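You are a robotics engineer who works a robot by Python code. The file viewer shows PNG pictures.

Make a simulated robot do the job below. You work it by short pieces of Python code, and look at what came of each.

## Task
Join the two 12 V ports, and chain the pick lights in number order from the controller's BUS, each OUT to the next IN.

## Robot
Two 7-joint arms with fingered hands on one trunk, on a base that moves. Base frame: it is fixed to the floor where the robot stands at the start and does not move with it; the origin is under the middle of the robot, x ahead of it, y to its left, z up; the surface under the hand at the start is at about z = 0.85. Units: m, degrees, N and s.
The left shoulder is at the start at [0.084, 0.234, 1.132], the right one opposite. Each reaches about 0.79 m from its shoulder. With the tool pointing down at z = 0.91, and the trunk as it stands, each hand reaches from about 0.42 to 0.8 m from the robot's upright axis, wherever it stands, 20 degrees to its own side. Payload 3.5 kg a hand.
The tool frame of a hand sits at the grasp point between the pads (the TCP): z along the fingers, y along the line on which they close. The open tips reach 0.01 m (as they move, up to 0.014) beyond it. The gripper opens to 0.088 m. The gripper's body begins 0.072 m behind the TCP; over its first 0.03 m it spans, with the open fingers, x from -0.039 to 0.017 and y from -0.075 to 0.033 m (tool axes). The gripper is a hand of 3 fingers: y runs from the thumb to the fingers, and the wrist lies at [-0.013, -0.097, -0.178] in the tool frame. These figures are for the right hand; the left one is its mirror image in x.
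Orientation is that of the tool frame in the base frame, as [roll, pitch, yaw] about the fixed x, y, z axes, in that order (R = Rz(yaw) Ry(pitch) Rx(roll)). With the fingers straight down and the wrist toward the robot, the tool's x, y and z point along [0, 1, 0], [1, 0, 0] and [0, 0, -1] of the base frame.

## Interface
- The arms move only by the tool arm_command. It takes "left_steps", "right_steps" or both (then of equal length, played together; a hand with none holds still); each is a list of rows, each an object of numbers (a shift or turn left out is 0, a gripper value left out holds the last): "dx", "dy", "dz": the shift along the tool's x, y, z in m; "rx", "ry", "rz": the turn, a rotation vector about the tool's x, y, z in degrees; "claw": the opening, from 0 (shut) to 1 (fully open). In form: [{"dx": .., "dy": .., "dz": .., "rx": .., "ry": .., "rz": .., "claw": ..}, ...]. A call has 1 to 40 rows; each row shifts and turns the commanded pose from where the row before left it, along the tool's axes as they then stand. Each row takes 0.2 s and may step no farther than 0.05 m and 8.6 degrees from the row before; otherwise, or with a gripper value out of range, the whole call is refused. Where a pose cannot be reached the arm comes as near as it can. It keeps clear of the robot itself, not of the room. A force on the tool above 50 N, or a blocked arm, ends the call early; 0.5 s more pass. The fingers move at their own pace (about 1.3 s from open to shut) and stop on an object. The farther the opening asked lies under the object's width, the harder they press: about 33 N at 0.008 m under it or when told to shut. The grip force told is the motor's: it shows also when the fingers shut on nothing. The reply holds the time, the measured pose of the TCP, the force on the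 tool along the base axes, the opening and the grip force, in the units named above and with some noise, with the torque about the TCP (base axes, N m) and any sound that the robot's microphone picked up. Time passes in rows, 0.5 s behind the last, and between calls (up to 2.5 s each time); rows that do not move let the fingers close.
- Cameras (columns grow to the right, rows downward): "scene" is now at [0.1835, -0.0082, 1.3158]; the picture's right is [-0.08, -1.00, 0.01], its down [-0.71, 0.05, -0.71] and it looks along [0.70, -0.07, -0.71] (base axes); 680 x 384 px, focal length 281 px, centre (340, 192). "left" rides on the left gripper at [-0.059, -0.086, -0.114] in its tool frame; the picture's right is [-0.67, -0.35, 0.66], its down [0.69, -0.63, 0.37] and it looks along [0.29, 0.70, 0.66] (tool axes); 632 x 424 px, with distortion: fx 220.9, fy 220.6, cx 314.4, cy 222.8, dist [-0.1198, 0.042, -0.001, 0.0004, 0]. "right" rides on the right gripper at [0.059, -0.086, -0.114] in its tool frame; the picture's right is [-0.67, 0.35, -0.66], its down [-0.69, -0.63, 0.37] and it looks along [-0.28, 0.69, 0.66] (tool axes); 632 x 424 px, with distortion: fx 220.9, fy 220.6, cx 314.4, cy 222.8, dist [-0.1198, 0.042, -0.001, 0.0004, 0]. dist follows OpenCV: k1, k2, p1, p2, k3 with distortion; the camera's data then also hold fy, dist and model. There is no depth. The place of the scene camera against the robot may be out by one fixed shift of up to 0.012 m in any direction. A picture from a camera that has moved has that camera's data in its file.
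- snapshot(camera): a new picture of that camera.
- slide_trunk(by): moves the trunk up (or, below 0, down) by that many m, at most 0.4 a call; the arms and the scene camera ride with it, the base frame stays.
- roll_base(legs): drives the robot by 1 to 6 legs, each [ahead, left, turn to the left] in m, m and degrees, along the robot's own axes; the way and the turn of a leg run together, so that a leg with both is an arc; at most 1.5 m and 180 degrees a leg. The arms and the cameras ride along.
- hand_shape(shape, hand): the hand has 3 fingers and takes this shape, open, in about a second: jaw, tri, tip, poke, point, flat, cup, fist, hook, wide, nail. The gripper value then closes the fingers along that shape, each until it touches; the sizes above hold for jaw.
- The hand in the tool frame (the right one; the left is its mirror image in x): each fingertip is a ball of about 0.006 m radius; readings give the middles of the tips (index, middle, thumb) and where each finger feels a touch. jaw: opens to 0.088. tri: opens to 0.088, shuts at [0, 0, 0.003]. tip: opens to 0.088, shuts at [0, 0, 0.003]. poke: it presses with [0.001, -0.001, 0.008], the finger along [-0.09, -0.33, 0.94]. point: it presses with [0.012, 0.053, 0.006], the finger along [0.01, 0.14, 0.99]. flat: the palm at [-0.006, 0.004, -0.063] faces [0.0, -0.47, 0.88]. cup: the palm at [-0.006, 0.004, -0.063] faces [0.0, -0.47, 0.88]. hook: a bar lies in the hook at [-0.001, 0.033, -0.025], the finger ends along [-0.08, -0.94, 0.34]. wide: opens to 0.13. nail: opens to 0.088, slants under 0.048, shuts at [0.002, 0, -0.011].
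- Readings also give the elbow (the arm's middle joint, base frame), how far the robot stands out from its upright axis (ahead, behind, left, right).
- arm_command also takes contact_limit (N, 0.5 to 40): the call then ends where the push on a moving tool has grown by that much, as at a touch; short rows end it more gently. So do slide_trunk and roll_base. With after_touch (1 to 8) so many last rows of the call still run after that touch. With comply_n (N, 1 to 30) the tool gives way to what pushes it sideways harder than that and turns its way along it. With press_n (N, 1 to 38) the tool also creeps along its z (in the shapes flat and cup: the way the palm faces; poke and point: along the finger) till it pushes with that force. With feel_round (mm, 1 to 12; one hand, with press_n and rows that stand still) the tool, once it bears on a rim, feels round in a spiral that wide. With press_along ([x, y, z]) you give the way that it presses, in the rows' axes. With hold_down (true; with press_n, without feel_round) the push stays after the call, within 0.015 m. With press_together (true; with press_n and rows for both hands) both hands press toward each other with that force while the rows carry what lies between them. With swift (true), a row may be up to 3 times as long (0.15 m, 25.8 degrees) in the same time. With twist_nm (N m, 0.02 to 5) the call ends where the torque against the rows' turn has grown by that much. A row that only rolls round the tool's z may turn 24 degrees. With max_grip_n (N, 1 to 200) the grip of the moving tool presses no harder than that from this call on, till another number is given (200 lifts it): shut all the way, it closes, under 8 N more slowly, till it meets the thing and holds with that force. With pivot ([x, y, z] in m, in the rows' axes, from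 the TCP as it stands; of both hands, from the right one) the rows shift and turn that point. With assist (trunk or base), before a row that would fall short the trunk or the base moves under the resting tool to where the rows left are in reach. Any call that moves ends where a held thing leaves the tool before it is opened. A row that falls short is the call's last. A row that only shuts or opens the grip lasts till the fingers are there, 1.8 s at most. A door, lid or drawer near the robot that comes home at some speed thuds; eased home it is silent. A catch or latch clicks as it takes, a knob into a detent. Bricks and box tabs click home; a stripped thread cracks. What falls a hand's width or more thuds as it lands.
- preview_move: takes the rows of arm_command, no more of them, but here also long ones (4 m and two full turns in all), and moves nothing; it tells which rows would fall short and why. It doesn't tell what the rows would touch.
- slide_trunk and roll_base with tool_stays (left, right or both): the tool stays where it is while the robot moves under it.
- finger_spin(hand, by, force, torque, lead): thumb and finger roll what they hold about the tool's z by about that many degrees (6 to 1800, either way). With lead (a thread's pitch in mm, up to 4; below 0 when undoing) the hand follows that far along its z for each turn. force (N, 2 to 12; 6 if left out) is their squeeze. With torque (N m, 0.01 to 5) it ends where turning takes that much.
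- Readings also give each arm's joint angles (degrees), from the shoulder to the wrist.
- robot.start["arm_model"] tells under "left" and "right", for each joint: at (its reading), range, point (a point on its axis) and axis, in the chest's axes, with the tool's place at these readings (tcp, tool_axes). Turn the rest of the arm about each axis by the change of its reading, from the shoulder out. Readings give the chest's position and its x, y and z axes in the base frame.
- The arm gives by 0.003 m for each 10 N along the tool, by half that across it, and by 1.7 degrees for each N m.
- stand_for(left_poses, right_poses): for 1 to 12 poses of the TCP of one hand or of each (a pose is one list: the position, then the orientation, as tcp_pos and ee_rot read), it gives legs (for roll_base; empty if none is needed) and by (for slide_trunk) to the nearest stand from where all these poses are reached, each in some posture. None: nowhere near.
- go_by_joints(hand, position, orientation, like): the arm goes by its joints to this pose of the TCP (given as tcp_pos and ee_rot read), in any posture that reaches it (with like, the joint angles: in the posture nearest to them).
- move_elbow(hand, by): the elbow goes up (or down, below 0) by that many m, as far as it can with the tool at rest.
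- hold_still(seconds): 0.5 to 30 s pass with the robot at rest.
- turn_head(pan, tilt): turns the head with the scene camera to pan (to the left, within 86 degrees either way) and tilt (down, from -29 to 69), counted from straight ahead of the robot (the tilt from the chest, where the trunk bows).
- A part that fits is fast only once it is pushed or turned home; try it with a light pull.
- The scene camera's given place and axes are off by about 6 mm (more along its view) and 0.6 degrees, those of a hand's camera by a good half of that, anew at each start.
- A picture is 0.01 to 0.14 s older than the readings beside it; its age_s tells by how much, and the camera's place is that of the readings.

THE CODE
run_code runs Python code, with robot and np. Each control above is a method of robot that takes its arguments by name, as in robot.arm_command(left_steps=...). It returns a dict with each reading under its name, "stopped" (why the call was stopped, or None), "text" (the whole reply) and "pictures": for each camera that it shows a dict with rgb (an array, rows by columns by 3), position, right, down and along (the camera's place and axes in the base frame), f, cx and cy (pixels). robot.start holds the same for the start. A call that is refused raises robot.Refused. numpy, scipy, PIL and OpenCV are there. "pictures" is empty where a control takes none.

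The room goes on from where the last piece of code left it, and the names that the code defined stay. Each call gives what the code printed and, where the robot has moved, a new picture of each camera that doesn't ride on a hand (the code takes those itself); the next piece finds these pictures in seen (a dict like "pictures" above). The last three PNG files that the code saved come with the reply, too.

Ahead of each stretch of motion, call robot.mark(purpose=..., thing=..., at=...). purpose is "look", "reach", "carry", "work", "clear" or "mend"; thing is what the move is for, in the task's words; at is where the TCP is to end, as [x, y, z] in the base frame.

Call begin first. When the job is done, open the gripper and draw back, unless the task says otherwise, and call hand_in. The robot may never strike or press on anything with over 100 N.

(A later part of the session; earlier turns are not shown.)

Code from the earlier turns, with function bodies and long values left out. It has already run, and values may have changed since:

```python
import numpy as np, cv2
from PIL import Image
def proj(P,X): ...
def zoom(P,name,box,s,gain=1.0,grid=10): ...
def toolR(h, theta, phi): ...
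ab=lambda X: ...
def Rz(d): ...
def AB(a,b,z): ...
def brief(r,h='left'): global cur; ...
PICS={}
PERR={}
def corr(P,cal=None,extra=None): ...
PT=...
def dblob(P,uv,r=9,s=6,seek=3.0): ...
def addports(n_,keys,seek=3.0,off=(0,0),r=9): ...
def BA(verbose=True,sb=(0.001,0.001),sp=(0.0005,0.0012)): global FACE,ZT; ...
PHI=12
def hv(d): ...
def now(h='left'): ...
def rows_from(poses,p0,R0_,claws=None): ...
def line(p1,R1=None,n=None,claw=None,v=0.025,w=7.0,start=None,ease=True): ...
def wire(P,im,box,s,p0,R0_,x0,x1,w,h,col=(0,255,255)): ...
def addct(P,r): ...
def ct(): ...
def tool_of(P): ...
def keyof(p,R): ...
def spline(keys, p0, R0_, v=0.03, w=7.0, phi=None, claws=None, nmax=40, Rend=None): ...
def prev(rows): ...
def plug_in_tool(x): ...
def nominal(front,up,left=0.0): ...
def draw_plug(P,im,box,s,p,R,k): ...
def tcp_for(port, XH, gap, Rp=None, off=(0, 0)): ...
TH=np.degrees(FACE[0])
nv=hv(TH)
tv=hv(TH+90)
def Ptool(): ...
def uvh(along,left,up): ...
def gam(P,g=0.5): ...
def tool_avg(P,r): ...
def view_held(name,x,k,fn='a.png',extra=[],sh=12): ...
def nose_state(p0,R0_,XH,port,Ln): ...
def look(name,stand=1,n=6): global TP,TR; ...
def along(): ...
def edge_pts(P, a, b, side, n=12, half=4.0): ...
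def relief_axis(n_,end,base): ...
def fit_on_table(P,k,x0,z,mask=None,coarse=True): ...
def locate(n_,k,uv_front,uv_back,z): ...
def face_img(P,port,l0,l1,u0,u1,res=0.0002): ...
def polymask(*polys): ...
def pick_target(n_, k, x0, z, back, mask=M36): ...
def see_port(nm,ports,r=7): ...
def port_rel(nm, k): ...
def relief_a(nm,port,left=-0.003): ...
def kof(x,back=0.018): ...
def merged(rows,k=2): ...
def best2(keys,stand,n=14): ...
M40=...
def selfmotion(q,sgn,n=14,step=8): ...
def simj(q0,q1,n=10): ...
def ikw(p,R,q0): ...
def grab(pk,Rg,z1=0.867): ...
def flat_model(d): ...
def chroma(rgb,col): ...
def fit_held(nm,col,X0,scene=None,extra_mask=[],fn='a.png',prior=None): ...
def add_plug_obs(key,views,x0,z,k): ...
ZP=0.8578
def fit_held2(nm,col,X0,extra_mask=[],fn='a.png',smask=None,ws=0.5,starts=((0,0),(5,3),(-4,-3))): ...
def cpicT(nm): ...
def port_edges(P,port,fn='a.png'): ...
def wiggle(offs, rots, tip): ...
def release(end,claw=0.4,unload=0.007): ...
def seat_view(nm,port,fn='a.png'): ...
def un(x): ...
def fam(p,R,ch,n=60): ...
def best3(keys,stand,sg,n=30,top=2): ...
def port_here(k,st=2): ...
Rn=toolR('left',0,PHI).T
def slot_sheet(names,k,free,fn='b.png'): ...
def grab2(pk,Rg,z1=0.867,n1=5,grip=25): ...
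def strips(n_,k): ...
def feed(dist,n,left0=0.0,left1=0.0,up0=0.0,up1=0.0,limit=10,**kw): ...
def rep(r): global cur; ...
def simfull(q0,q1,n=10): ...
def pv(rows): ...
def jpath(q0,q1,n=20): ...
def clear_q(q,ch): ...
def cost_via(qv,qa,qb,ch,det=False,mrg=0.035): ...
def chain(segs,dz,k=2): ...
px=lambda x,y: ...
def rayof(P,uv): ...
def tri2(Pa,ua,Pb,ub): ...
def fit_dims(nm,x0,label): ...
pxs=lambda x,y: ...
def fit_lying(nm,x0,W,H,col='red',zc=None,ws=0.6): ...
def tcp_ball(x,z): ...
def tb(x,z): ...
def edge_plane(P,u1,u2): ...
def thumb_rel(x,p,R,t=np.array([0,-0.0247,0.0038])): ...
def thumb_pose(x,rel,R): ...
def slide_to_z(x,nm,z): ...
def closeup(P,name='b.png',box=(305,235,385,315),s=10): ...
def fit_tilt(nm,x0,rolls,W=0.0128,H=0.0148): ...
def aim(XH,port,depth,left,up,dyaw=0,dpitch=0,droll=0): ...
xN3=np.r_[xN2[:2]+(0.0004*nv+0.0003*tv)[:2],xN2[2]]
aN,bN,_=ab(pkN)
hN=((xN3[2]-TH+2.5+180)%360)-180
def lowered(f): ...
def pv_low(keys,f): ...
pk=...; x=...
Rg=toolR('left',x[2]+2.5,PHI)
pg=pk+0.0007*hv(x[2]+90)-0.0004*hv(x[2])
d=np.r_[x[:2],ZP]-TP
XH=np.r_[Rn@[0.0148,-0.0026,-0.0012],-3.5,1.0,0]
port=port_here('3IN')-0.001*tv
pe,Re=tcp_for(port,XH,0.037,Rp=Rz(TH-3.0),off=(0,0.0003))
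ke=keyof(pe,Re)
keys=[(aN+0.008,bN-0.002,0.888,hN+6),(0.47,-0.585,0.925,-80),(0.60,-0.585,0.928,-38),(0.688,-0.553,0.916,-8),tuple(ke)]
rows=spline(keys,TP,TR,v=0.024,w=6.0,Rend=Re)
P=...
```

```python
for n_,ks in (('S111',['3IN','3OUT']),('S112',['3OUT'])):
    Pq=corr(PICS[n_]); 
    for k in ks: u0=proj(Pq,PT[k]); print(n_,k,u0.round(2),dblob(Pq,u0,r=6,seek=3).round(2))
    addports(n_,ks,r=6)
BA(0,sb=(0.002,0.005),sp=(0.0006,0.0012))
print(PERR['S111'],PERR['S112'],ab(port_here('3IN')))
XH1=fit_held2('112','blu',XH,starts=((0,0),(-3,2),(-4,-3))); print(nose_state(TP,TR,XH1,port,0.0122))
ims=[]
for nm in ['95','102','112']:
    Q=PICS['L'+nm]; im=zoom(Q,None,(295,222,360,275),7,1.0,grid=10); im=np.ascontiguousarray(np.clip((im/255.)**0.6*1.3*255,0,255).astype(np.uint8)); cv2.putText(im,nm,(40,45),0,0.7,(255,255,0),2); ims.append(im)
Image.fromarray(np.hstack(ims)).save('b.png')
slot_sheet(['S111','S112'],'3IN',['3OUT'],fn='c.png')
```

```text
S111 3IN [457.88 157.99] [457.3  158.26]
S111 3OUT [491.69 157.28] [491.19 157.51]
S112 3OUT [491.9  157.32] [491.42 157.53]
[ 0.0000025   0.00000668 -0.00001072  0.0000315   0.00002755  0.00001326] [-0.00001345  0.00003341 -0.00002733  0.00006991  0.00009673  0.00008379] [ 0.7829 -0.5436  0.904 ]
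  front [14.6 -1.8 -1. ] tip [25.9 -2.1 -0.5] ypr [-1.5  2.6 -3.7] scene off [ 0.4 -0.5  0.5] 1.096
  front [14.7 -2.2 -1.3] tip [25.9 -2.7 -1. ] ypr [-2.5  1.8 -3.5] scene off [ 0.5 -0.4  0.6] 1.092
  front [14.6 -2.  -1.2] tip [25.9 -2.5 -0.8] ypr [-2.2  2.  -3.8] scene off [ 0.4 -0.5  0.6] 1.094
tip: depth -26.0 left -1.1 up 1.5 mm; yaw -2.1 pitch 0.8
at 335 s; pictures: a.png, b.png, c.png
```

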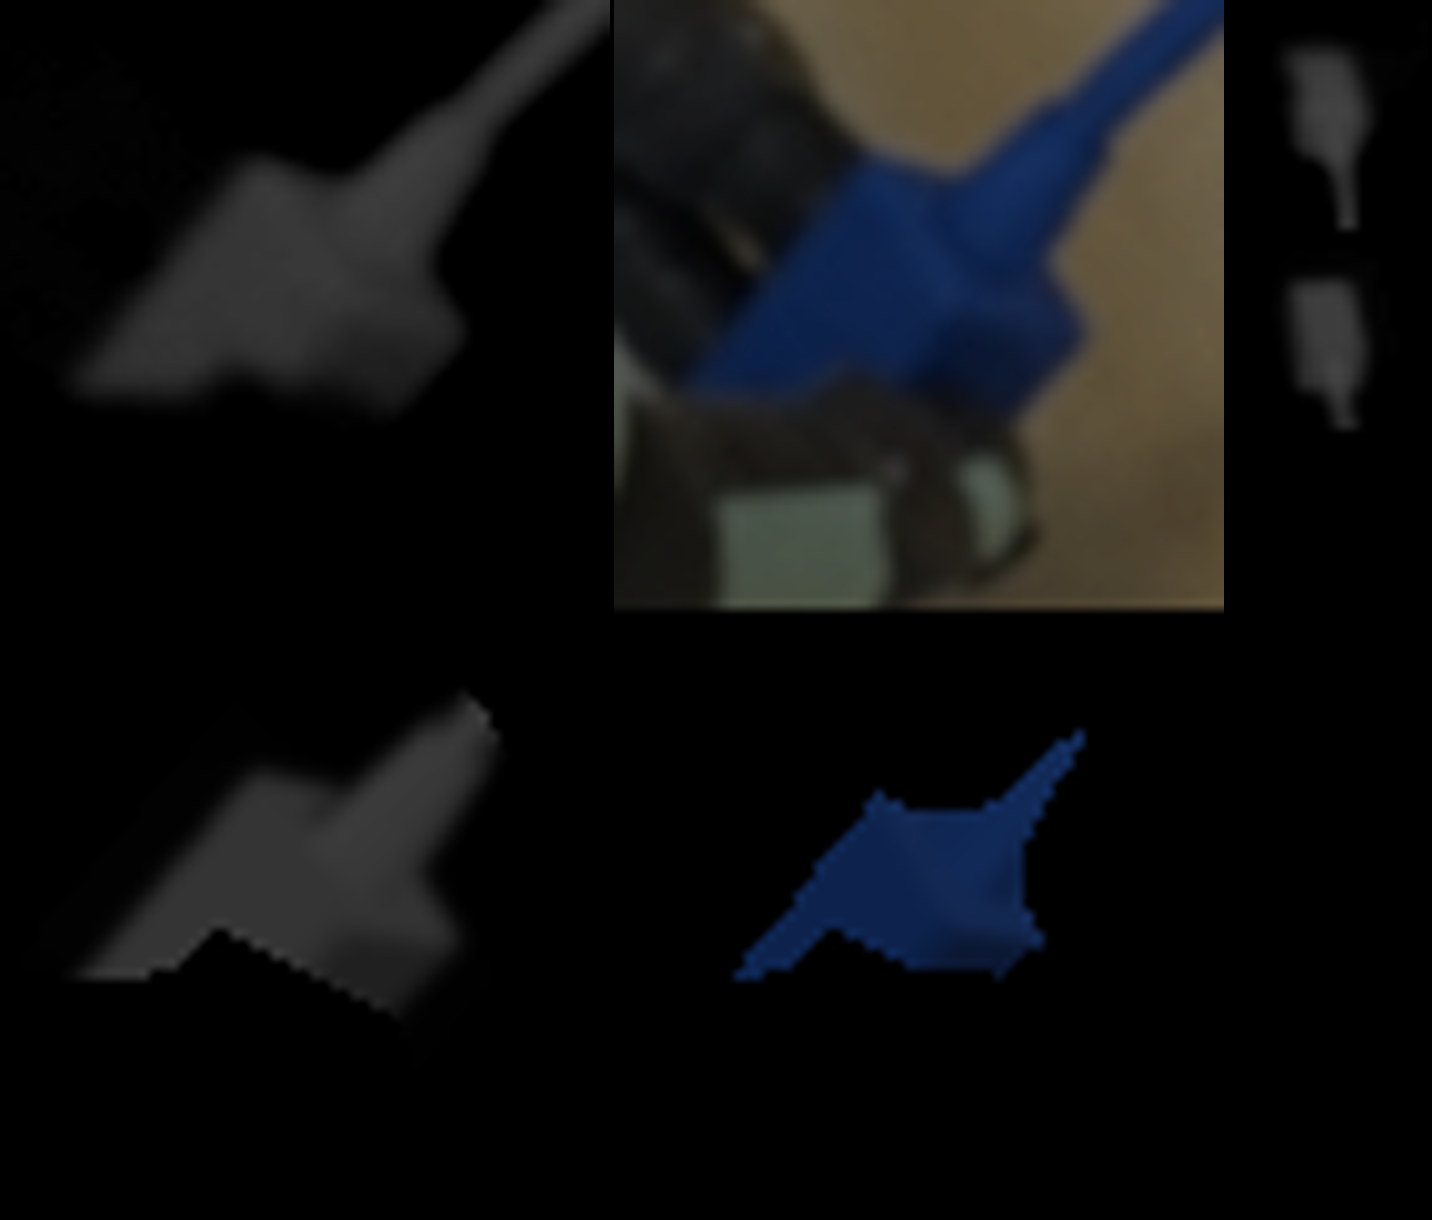

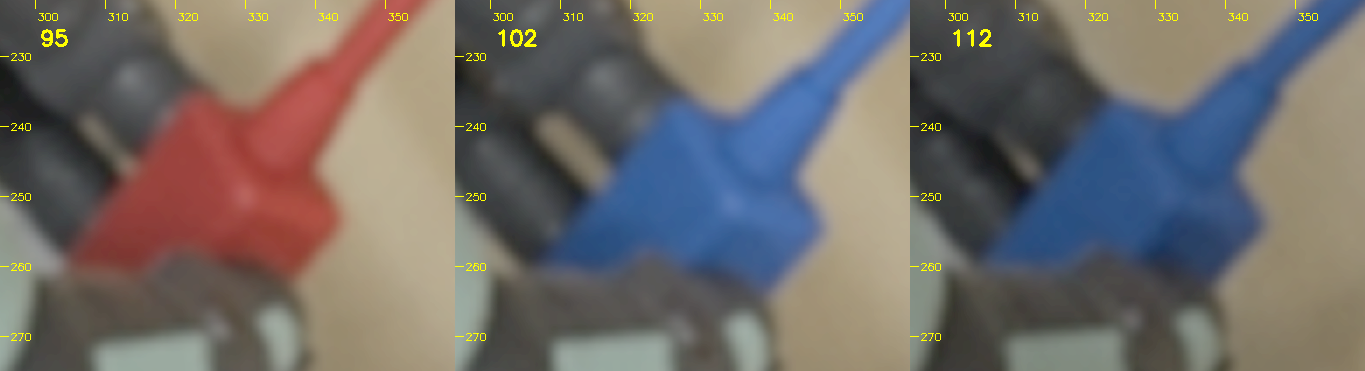

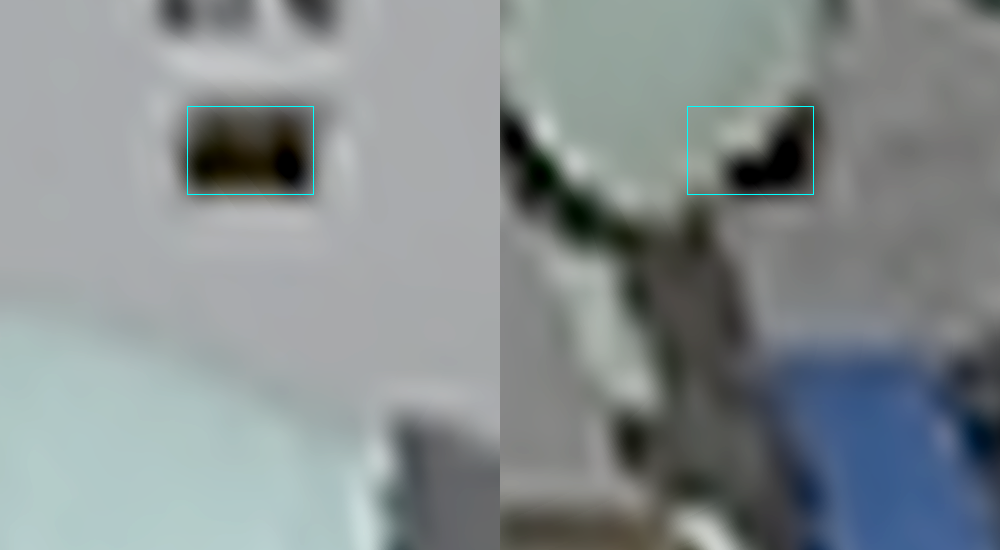

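```python
XH=XH1.copy()
p1,R1=aim(XH,port,-2.5,-1.4,-0.5,dyaw=0,dpitch=0.5)
robot.mark(purpose='carry',thing='blue plug to the IN port of light 3',at=p1.tolist())
r=robot.arm_command(left_steps=line(p1,R1,n=5,start=(TP,TR)),contact_limit=3); rep(r)
P,S=look('113',stand=2,n=12)
print(nose_state(TP,TR,XH,port,0.0122))
addports('S113',['3OUT'],r=6); slot_sheet(['S111','S113'],'3IN',['3OUT'])
XH1=fit_held2('113','blu',XH,starts=((-2,2),)); print(nose_state(TP,TR,XH1,port,0.0122))
strips('S113','3IN')
```

```text
336.6 stopped: None | tcp [ 0.7563 -0.542   0.9046  0.2935] | F n,t,z 0.3 -0.4 0.3 | open 0.0142 17.3 
  tips [[-0.0036, 0.0133, 0.0032], [0.0082, 0.0146, 0.0019], [0.0004, -0.0102, 0.0019]] 
  touch [[-0.0045, 0.0102, 0.0032], [0.009, 0.0099, 0.0013], [-0.0004, -0.0062, 0.0021]] []
tool [ 0.856  -0.3667  0.905 ] [-179.89  -11.38   12.79] panel [ 0.7563 -0.5433  0.905   0.2873]
tip: depth 0.3 left -1.4 up -0.3 mm; yaw -2.2 pitch 1.2
  front [14.7 -2.3 -1.2] tip [26.  -3.  -0.9] ypr [-3.4  1.4 -2.3] scene off [ 0.  -1.2  0.2] 1.153
tip: depth 0.3 left -1.6 up -0.2 mm; yaw -3.1 pitch 0.7
[[ 2  0  4 23 46 57 50 41 38 37 38 39 40 38 37 37 37 36 33 32 32 34 35 35]
 [ 3  0  0 19 46 62 56 44 39 39 40 41 42 39 35 35 36 37 37 37 37 36 35 35]
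 [11  5  6 20 44 58 53 40 37 37 39 40 40 38 36 35 34 34 36 38 37 36 35 34]
 [16 15 12 21 38 50 47 36 31 33 35 35 35 35 34 32 31 30 31 34 35 34 33 33]
 [17 18 15 20 32 41 39 30 25 25 26 27 26 26 26 24 23 23 24 27 30 32 33 33]
 [18 19 17 19 25 32 31 24 18 17 17 16 17 16 14 14 14 14 16 17 22 28 33 33]
 [19 21 19 19 20 23 23 21 18 15 13 12 12 11  8  7  8 10 11 10 15 24 31 34]
 [21 22 21 20 18 17 19 23 25 23 20 17 18 17 13 11 12 14 14 12 14 21 28 32]
 [22 22 21 20 17 15 19 28 36 36 32 30 30 29 27 24 23 25 25 22 20 22 25 29]
 [23 22 21 20 17 13 19 33 47 51 44 41 42 42 39 37 36 36 35 33 29 26 25 25]
 [22 22 21 20 16 11 16 36 58 63 54 46 47 48 46 45 43 43 41 39 36 31 26 25]
 [20 22 21 19 16 10 13 39 64 72 60 46 45 47 46 45 44 43 41 38 36 32 29 27]
 [18 21 20 19 17 10 13 37 66 77 61 44 40 43 43 43 42 41 39 36 35 33 31 31]
 [16 20 20 18 16 11 12 33 60 74 60 41 35 38 40 41 41 40 38 36 35 34 34 33]
 [14 19 20 17 16 13 14 28 53 65 54 37 31 34 37 38 38 38 37 37 37 36 35 34]
 [14 18 20 18 16 15 16 26 43 52 46 32 27 31 34 35 36 37 37 37 38 38 36 34]
 [16 20 23 21 20 18 18 23 33 41 38 30 26 29 33 34 35 36 37 38 39 39 38 36]
 [21 23 26 26 25 22 19 20 26 33 35 31 29 31 33 35 36 37 38 38 39 39 39 39]
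 [24 26 28 30 30 27 21 18 22 28 32 33 33 34 35 37 37 38 39 39 39 39 39 41]
 [25 26 28 30 32 30 25 20 20 22 28 32 37 37 37 38 39 40 39 39 39 39 39 42]]
at 337 s; pictures: scene, b.png, a.png
```

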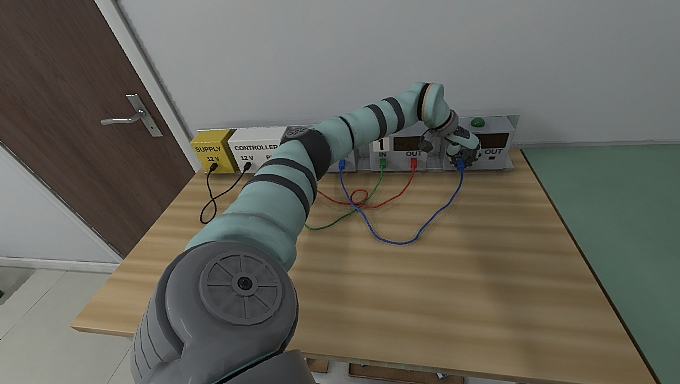

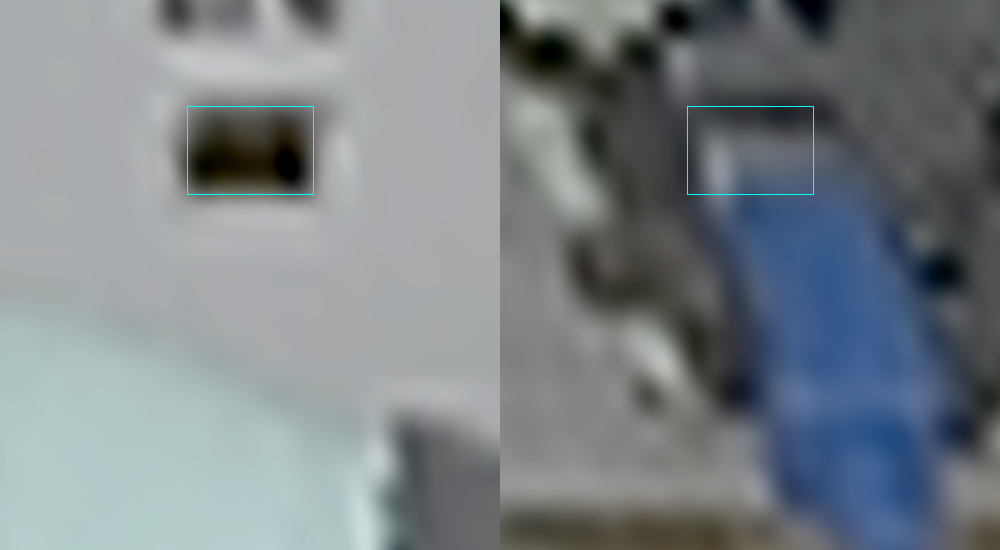

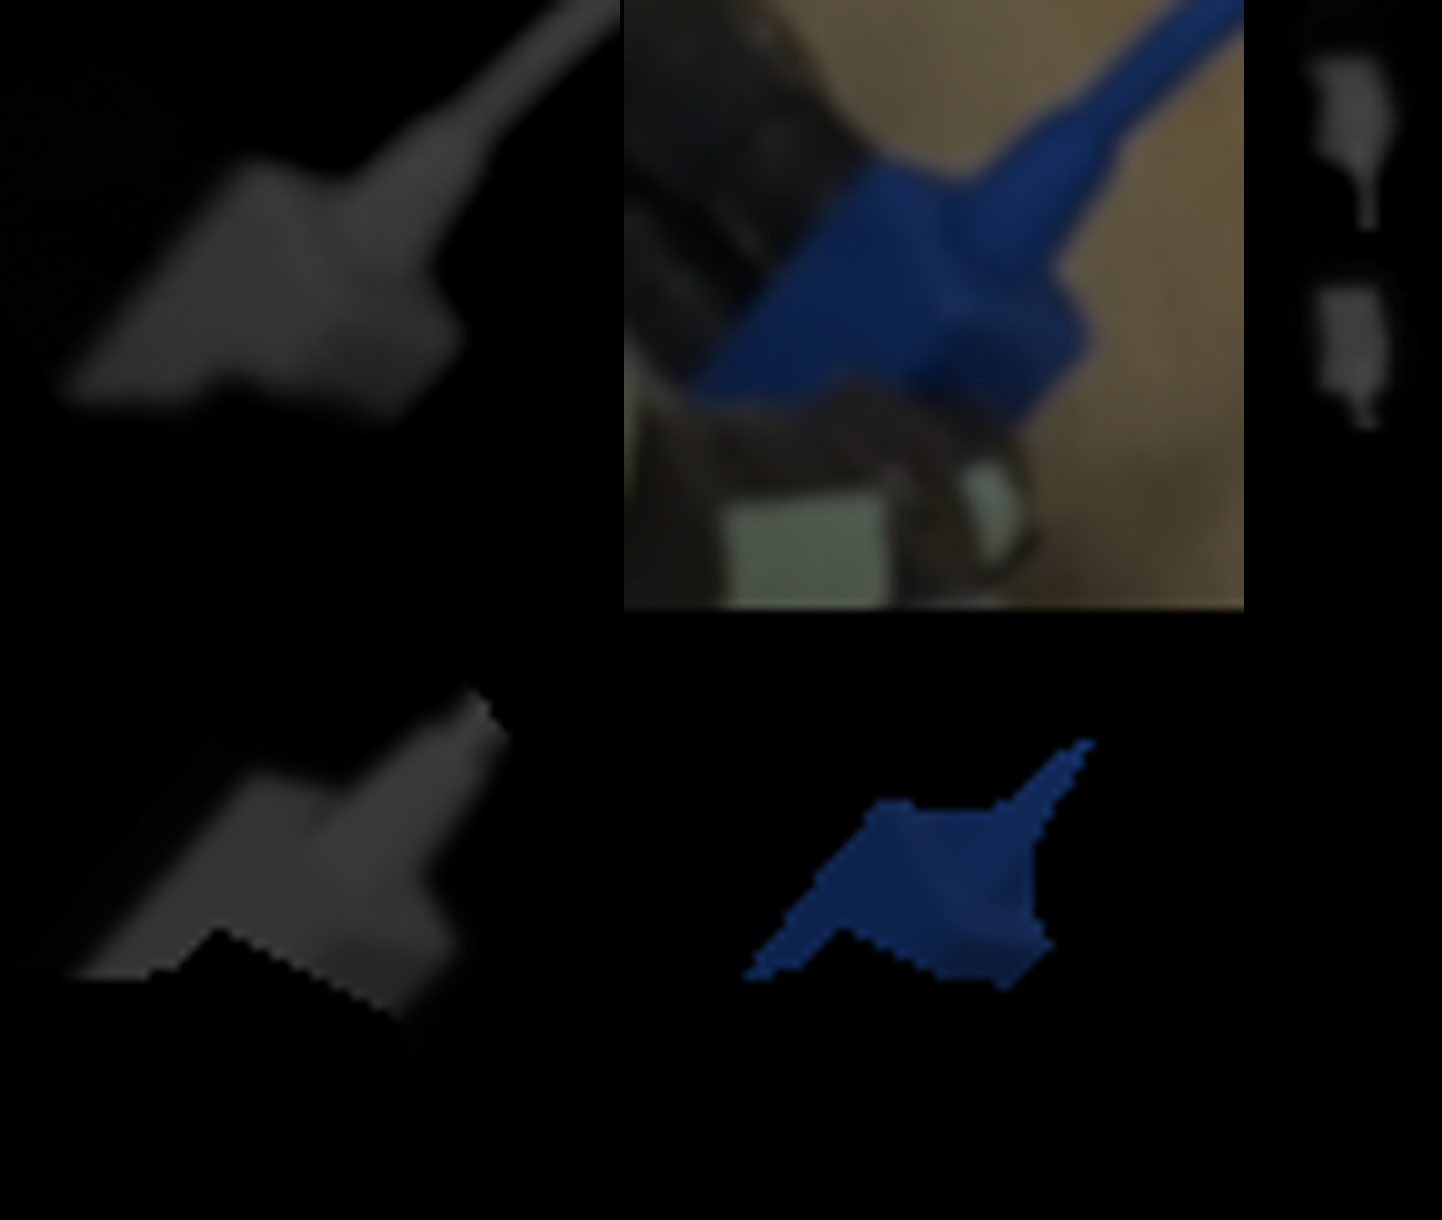

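```python
robot.mark(purpose='work',thing='blue plug into the IN port of light 3',at=(TP+0.014*nv).tolist())
r=feed(0.006,6,left0=0.0001,left1=0.0003,up0=0.0,up1=0.0,limit=8)
P,S=look('114',stand=2,n=6); closeup(P,box=(280,215,390,345),s=7,name='c.png')
addports('S114',['3OUT'],r=6); slot_sheet(['S113','S114'],'3IN',['3OUT'])
XH1=fit_held2('114','blu',XH,starts=((-2,1),)); print(nose_state(TP,TR,XH1,port,0.0122))
```

```text
338.0 stopped: None | tcp [ 0.7592 -0.5432  0.9062  0.2935] | F n,t,z -4.5 1.0 0.2 | open 0.0146 17.9 
  tips [[-0.0036, 0.0133, 0.0032], [0.01, 0.0143, 0.0026], [0.0001, -0.0093, 0.0007]] 
  touch [[-0.0031, 0.0102, 0.0029], [0.0096, 0.0099, 0.0024], [0.0003, -0.0059, 0.0013]] []
tool [ 0.8591 -0.3655  0.906 ] [-179.81  -11.36   12.83] panel [ 0.7596 -0.5429  0.906   0.323 ]
  front [14.2 -2.3 -1.1] tip [25.5 -3.2 -1.3] ypr [-4.9 -1.  -2.1] scene off [ 0.1 -1.1 -0.1] 1.177
tip: depth 3.1 left -1.4 up 0.4 mm; yaw -4.6 pitch -1.6
at 338 s; pictures: scene, c.png, b.png, a.png
```

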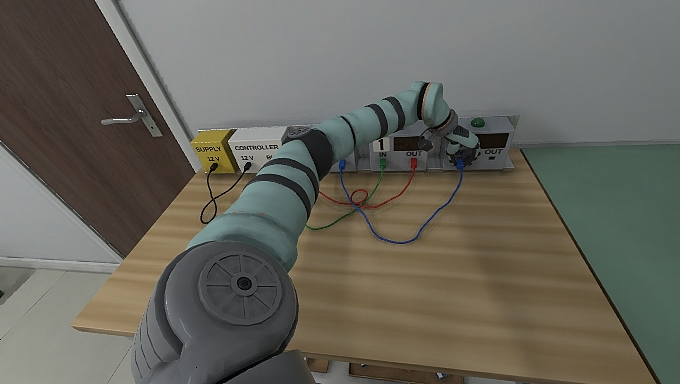

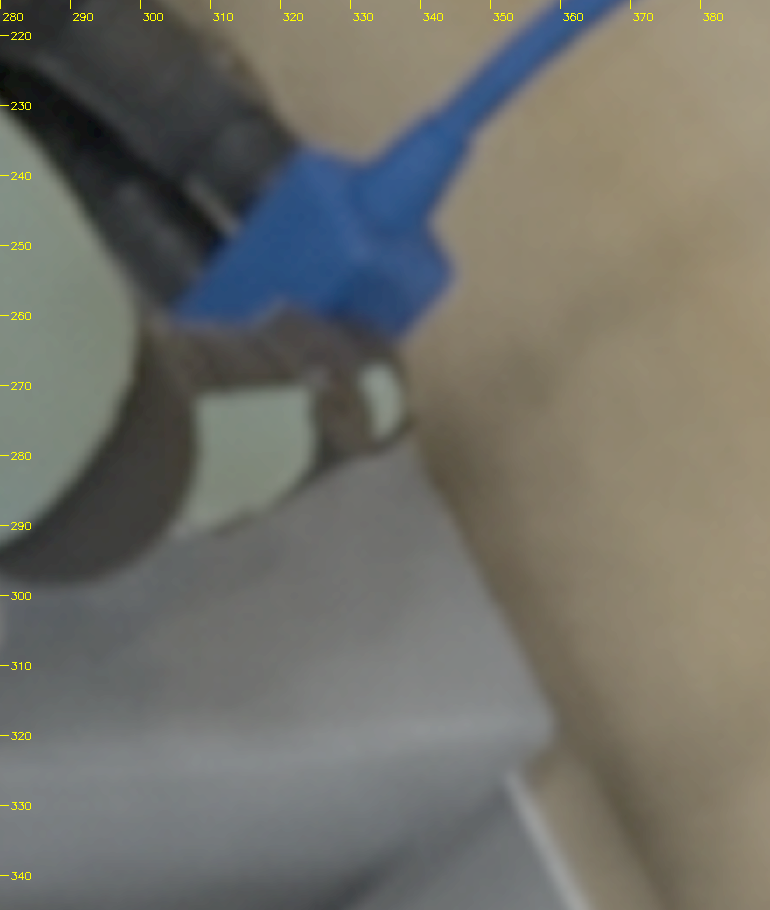

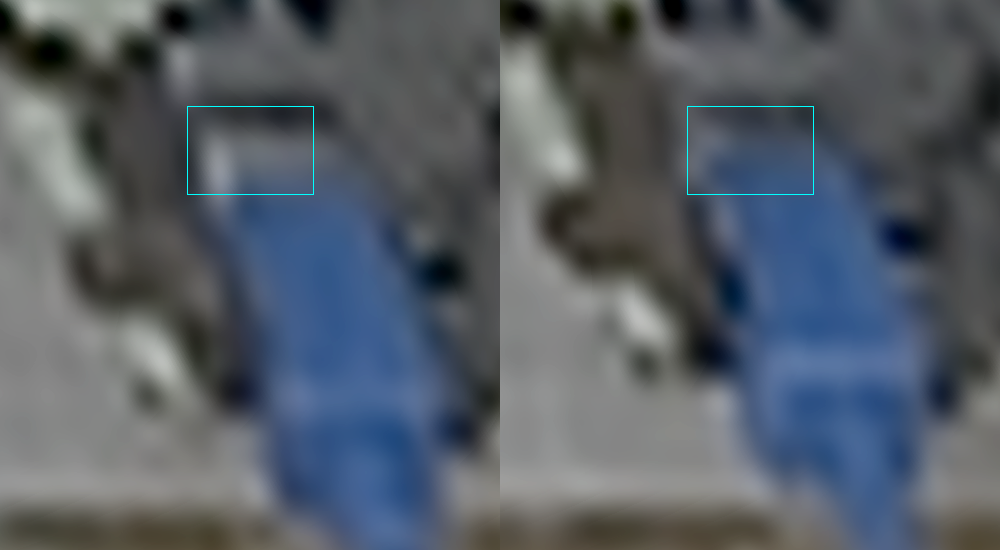

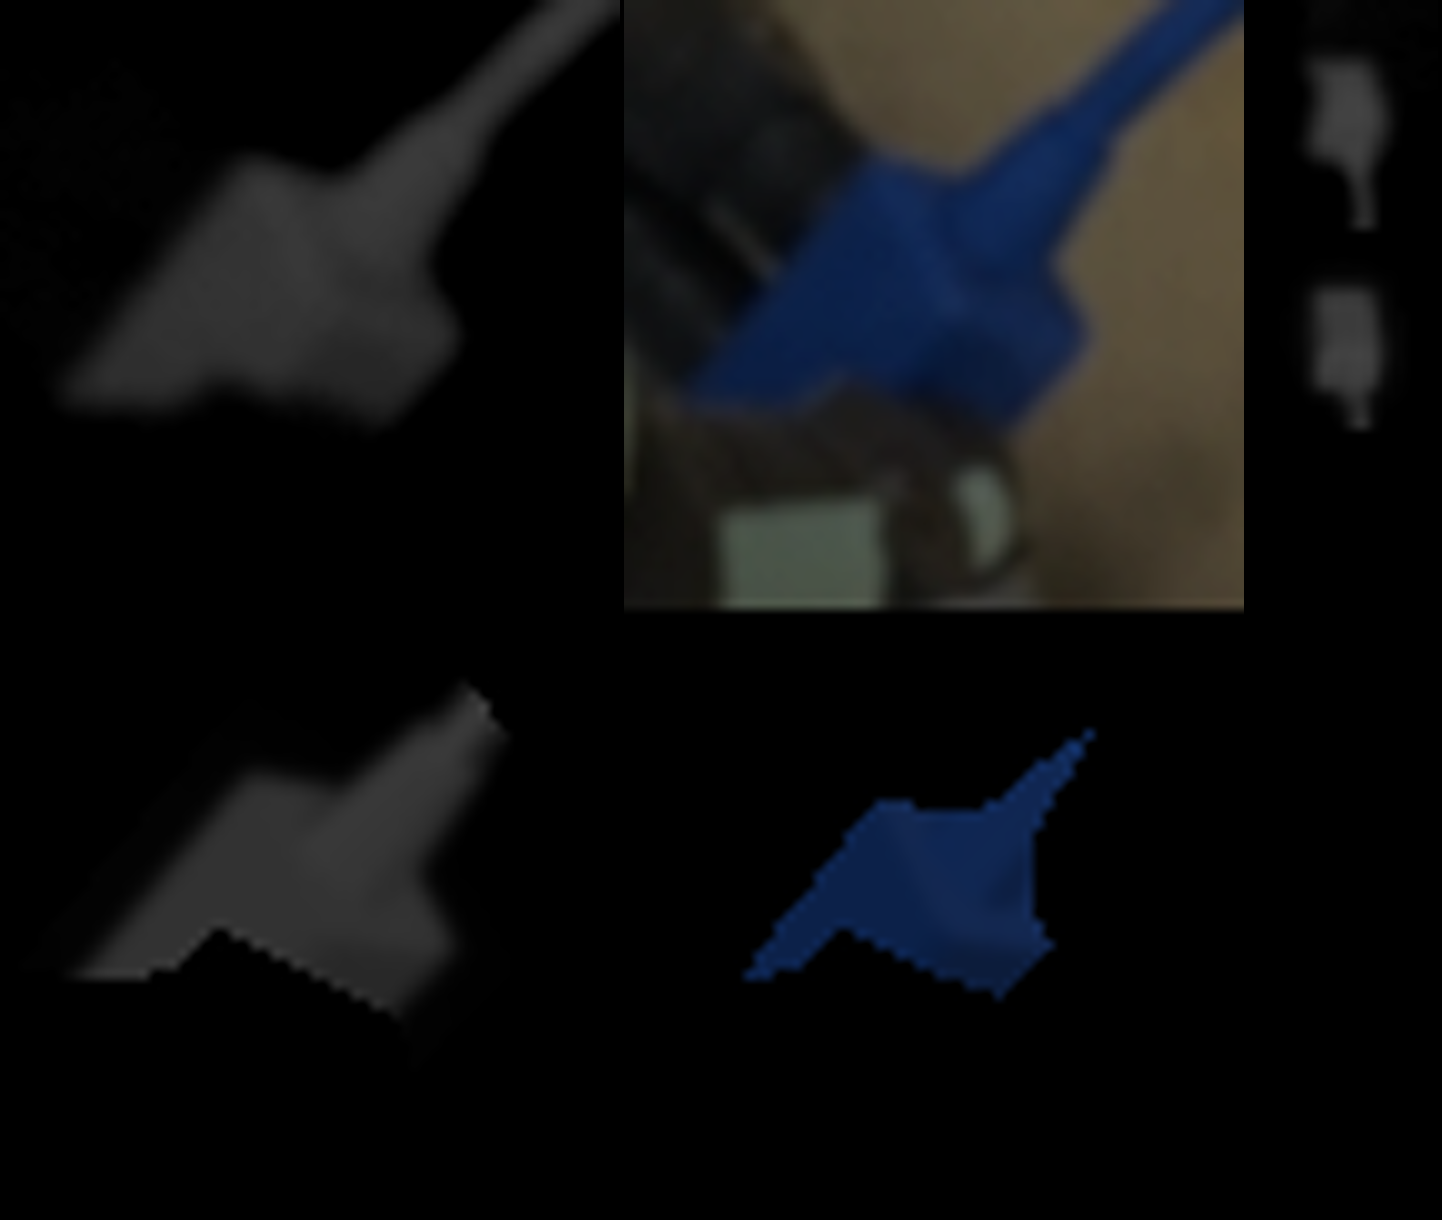

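```python
ps=[(TP+d/1000*nv+l/1000*tv+[0,0,u/1000],TR) for d,l,u in [(1.0,-0.1,-0.5),(2.4,-0.2,-0.9),(3.9,-0.3,-1.2),(5.4,-0.4,-1.4),(6.9,-0.5,-1.5),(8.4,-0.5,-1.6),(9.9,-0.5,-1.8),(11.3,-0.5,-2.0),(12.6,-0.5,-2.2),(13.8,-0.5,-2.3)]]
r=robot.arm_command(left_steps=rows_from(ps,TP,TR),contact_limit=12); rep(r)
P,S=look('115',stand=2,n=6); closeup(P,box=(280,215,390,345),s=7,name='c.png')
addports('S115',['3OUT'],r=6); slot_sheet(['S114','S115'],'3IN',['3OUT'])
XH1=fit_held2('115','blu',XH1,starts=((-2,0),)); print(nose_state(TP,TR,XH1,port,0.0122))
```

```text
340.7 stopped: stopped in row 10 (left hand): the force on the tool changed by as much as was asked; the commanded pose now lies on the row's line, as far along as the tool got | tcp [ 0.7668 -0.5448  0.9055  0.0935] | F n,t,z -10.6 -0.0 2.2 | open 0.0146 17.7 
  tips [[-0.0036, 0.0133, 0.0032], [0.0104, 0.013, 0.0015], [-0.0023, -0.0097, 0.0016]] 
  touch [[-0.0036, 0.0099, 0.0025], [0.0093, 0.0089, 0.0019], [-0.0016, -0.0055, 0.0019]] []
tool [ 0.8666 -0.3661  0.9053] [-179.76  -11.04   12.62] panel [ 0.7668 -0.5451  0.9053  0.1162]
  front [12.3 -2.  -1.9] tip [23.6 -2.6 -2.3] ypr [-2.8 -2.1 -3. ] scene off [-0.1 -0.8 -0.1] 1.167
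tip: depth 8.3 left -3.0 up -1.5 mm; yaw -2.6 pitch -3.1
at 341 s; pictures: scene, c.png, b.png, a.png
```

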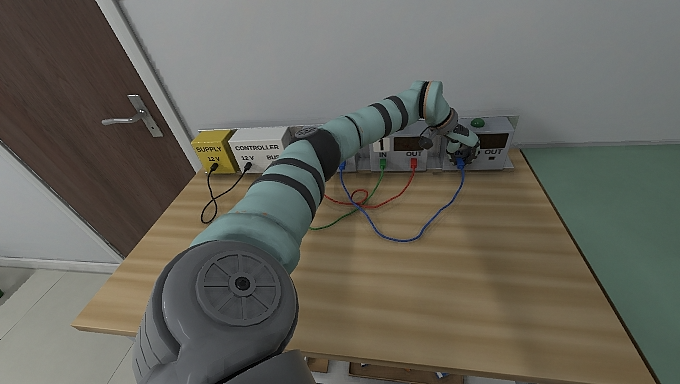

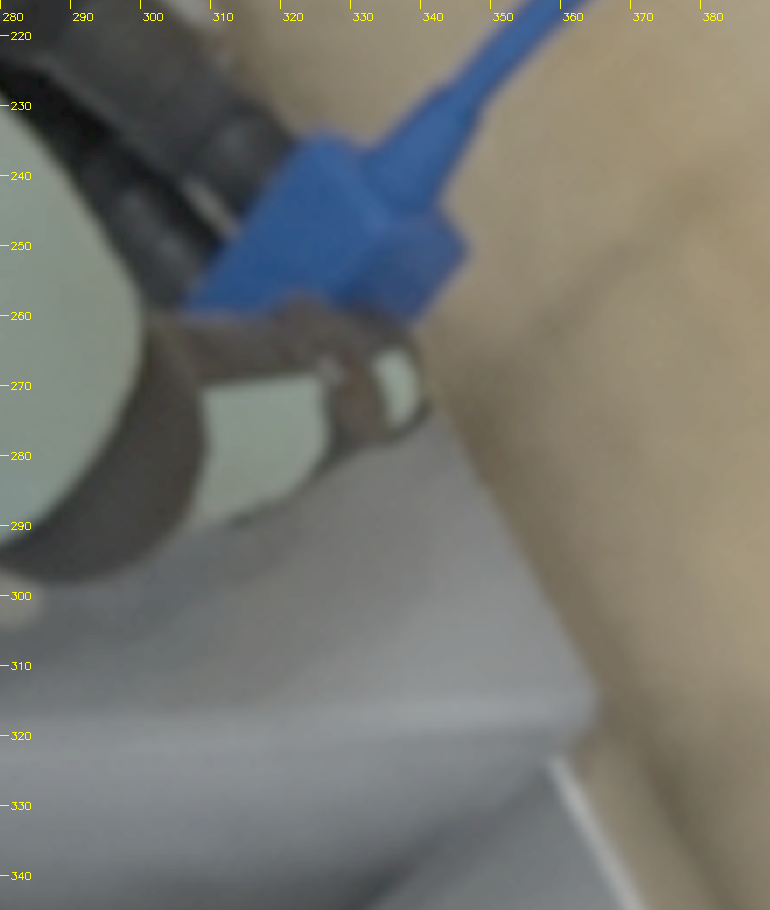

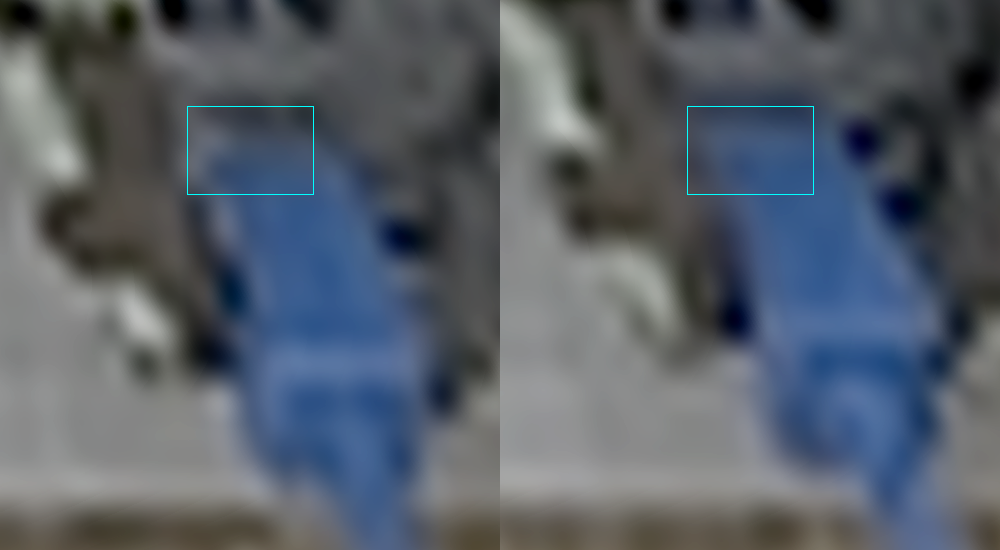

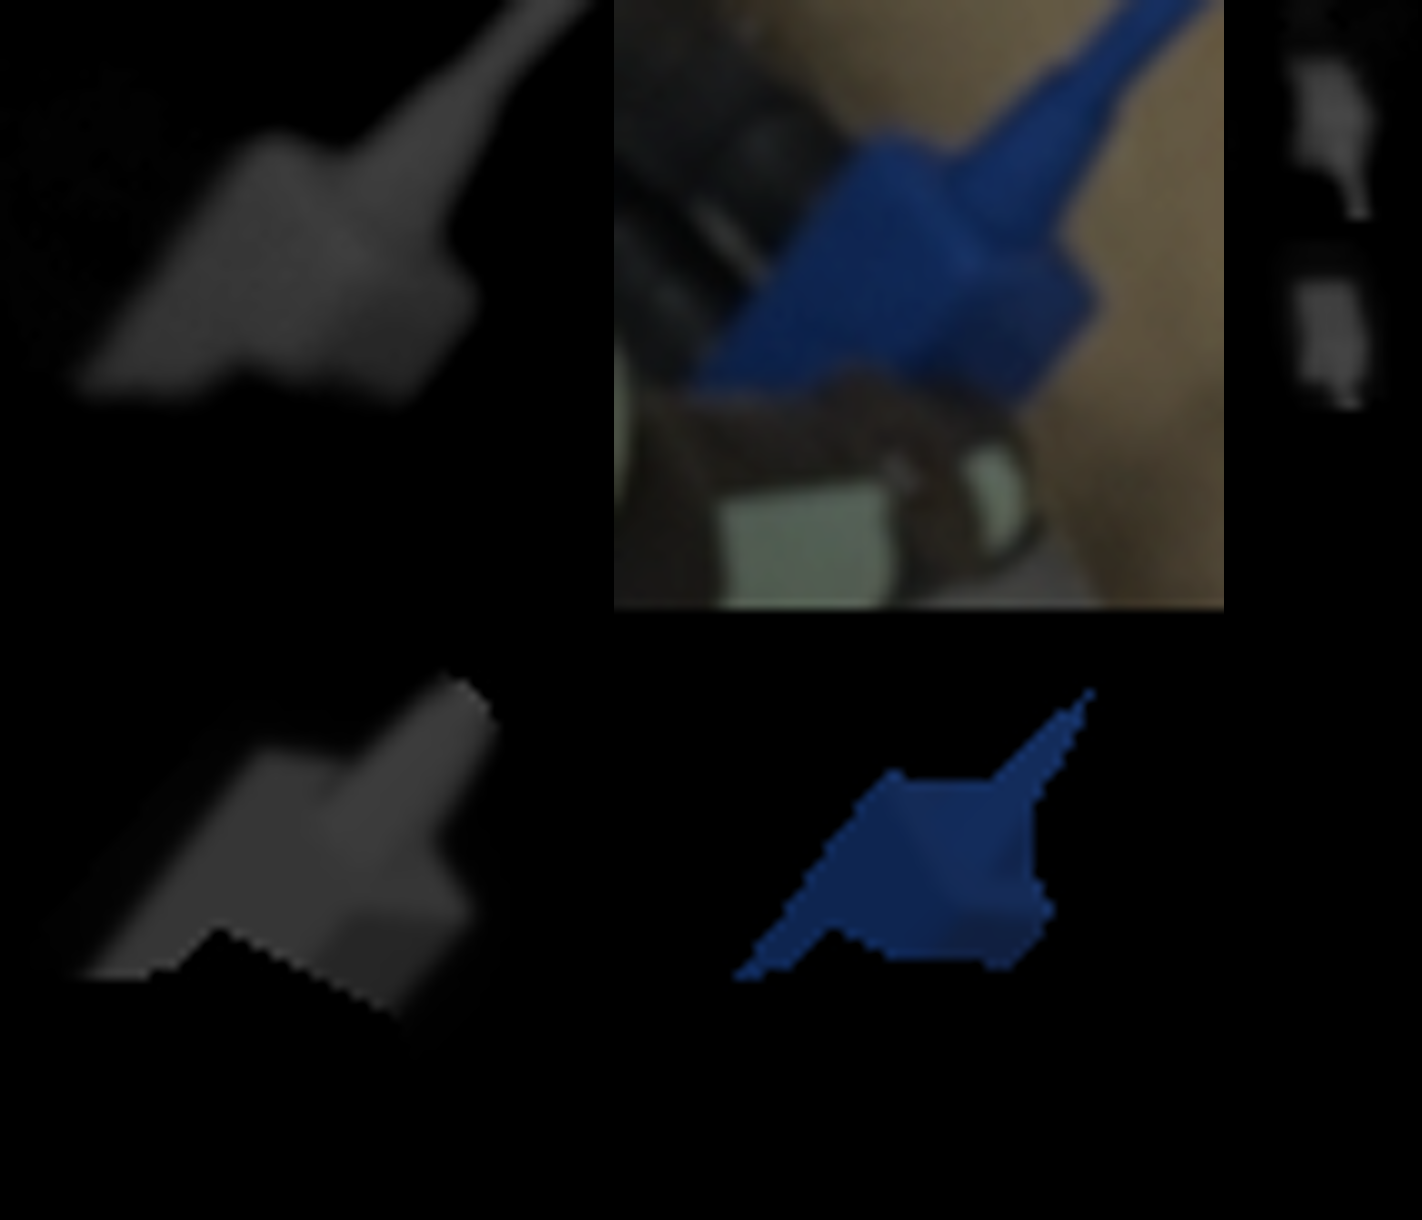

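```python
ps=[(TP+d/1000*nv+l/1000*tv+[0,0,u/1000],TR) for d,l,u in [(-0.2,0.8,0.1),(0.4,1.4,0.2),(1.5,1.6,0.1),(2.7,1.7,0),(3.9,1.7,-0.1),(5.0,1.7,-0.3),(6.0,1.7,-0.4)]]
r=robot.arm_command(left_steps=rows_from(ps,TP,TR),contact_limit=10); rep(r)
P,S=look('116',stand=2,n=6); closeup(P,box=(280,215,390,345),s=7,name='c.png')
addports('S116',['3OUT'],r=6); slot_sheet(['S115','S116'],'3IN',['3OUT'])
XH1=fit_held2('116','blu',XH1,starts=((-2,0),)); print(nose_state(TP,TR,XH1,port,0.0122))
```

```text
342.5 stopped: None | tcp [ 0.7683 -0.5434  0.9035  0.0935] | F n,t,z -16.4 3.3 1.2 | open 0.0135 17.6 
  tips [[-0.0039, 0.0122, 0.0034], [0.0091, 0.0133, 0.0015], [0.0012, -0.0104, 0.0017]] 
  touch [[-0.0036, 0.0095, 0.0029], [0.0129, 0.0111, 0.006], [0.0005, -0.0074, 0.0025]] ['heard: snap']
tool [ 0.8681 -0.3641  0.9043] [179.83 -11.17  12.56] panel [ 0.7687 -0.5434  0.9043  0.0498]
  front [13.4 -1.9 -1.4] tip [24.6 -2.7 -1.1] ypr [-4.   1.2 -3.5] scene off [ 0.4 -0.9  0.6] 1.217
tip: depth 11.3 left -1.6 up -1.2 mm; yaw -4.0 pitch 0.4
at 343 s; pictures: scene, c.png, b.png, a.png
```

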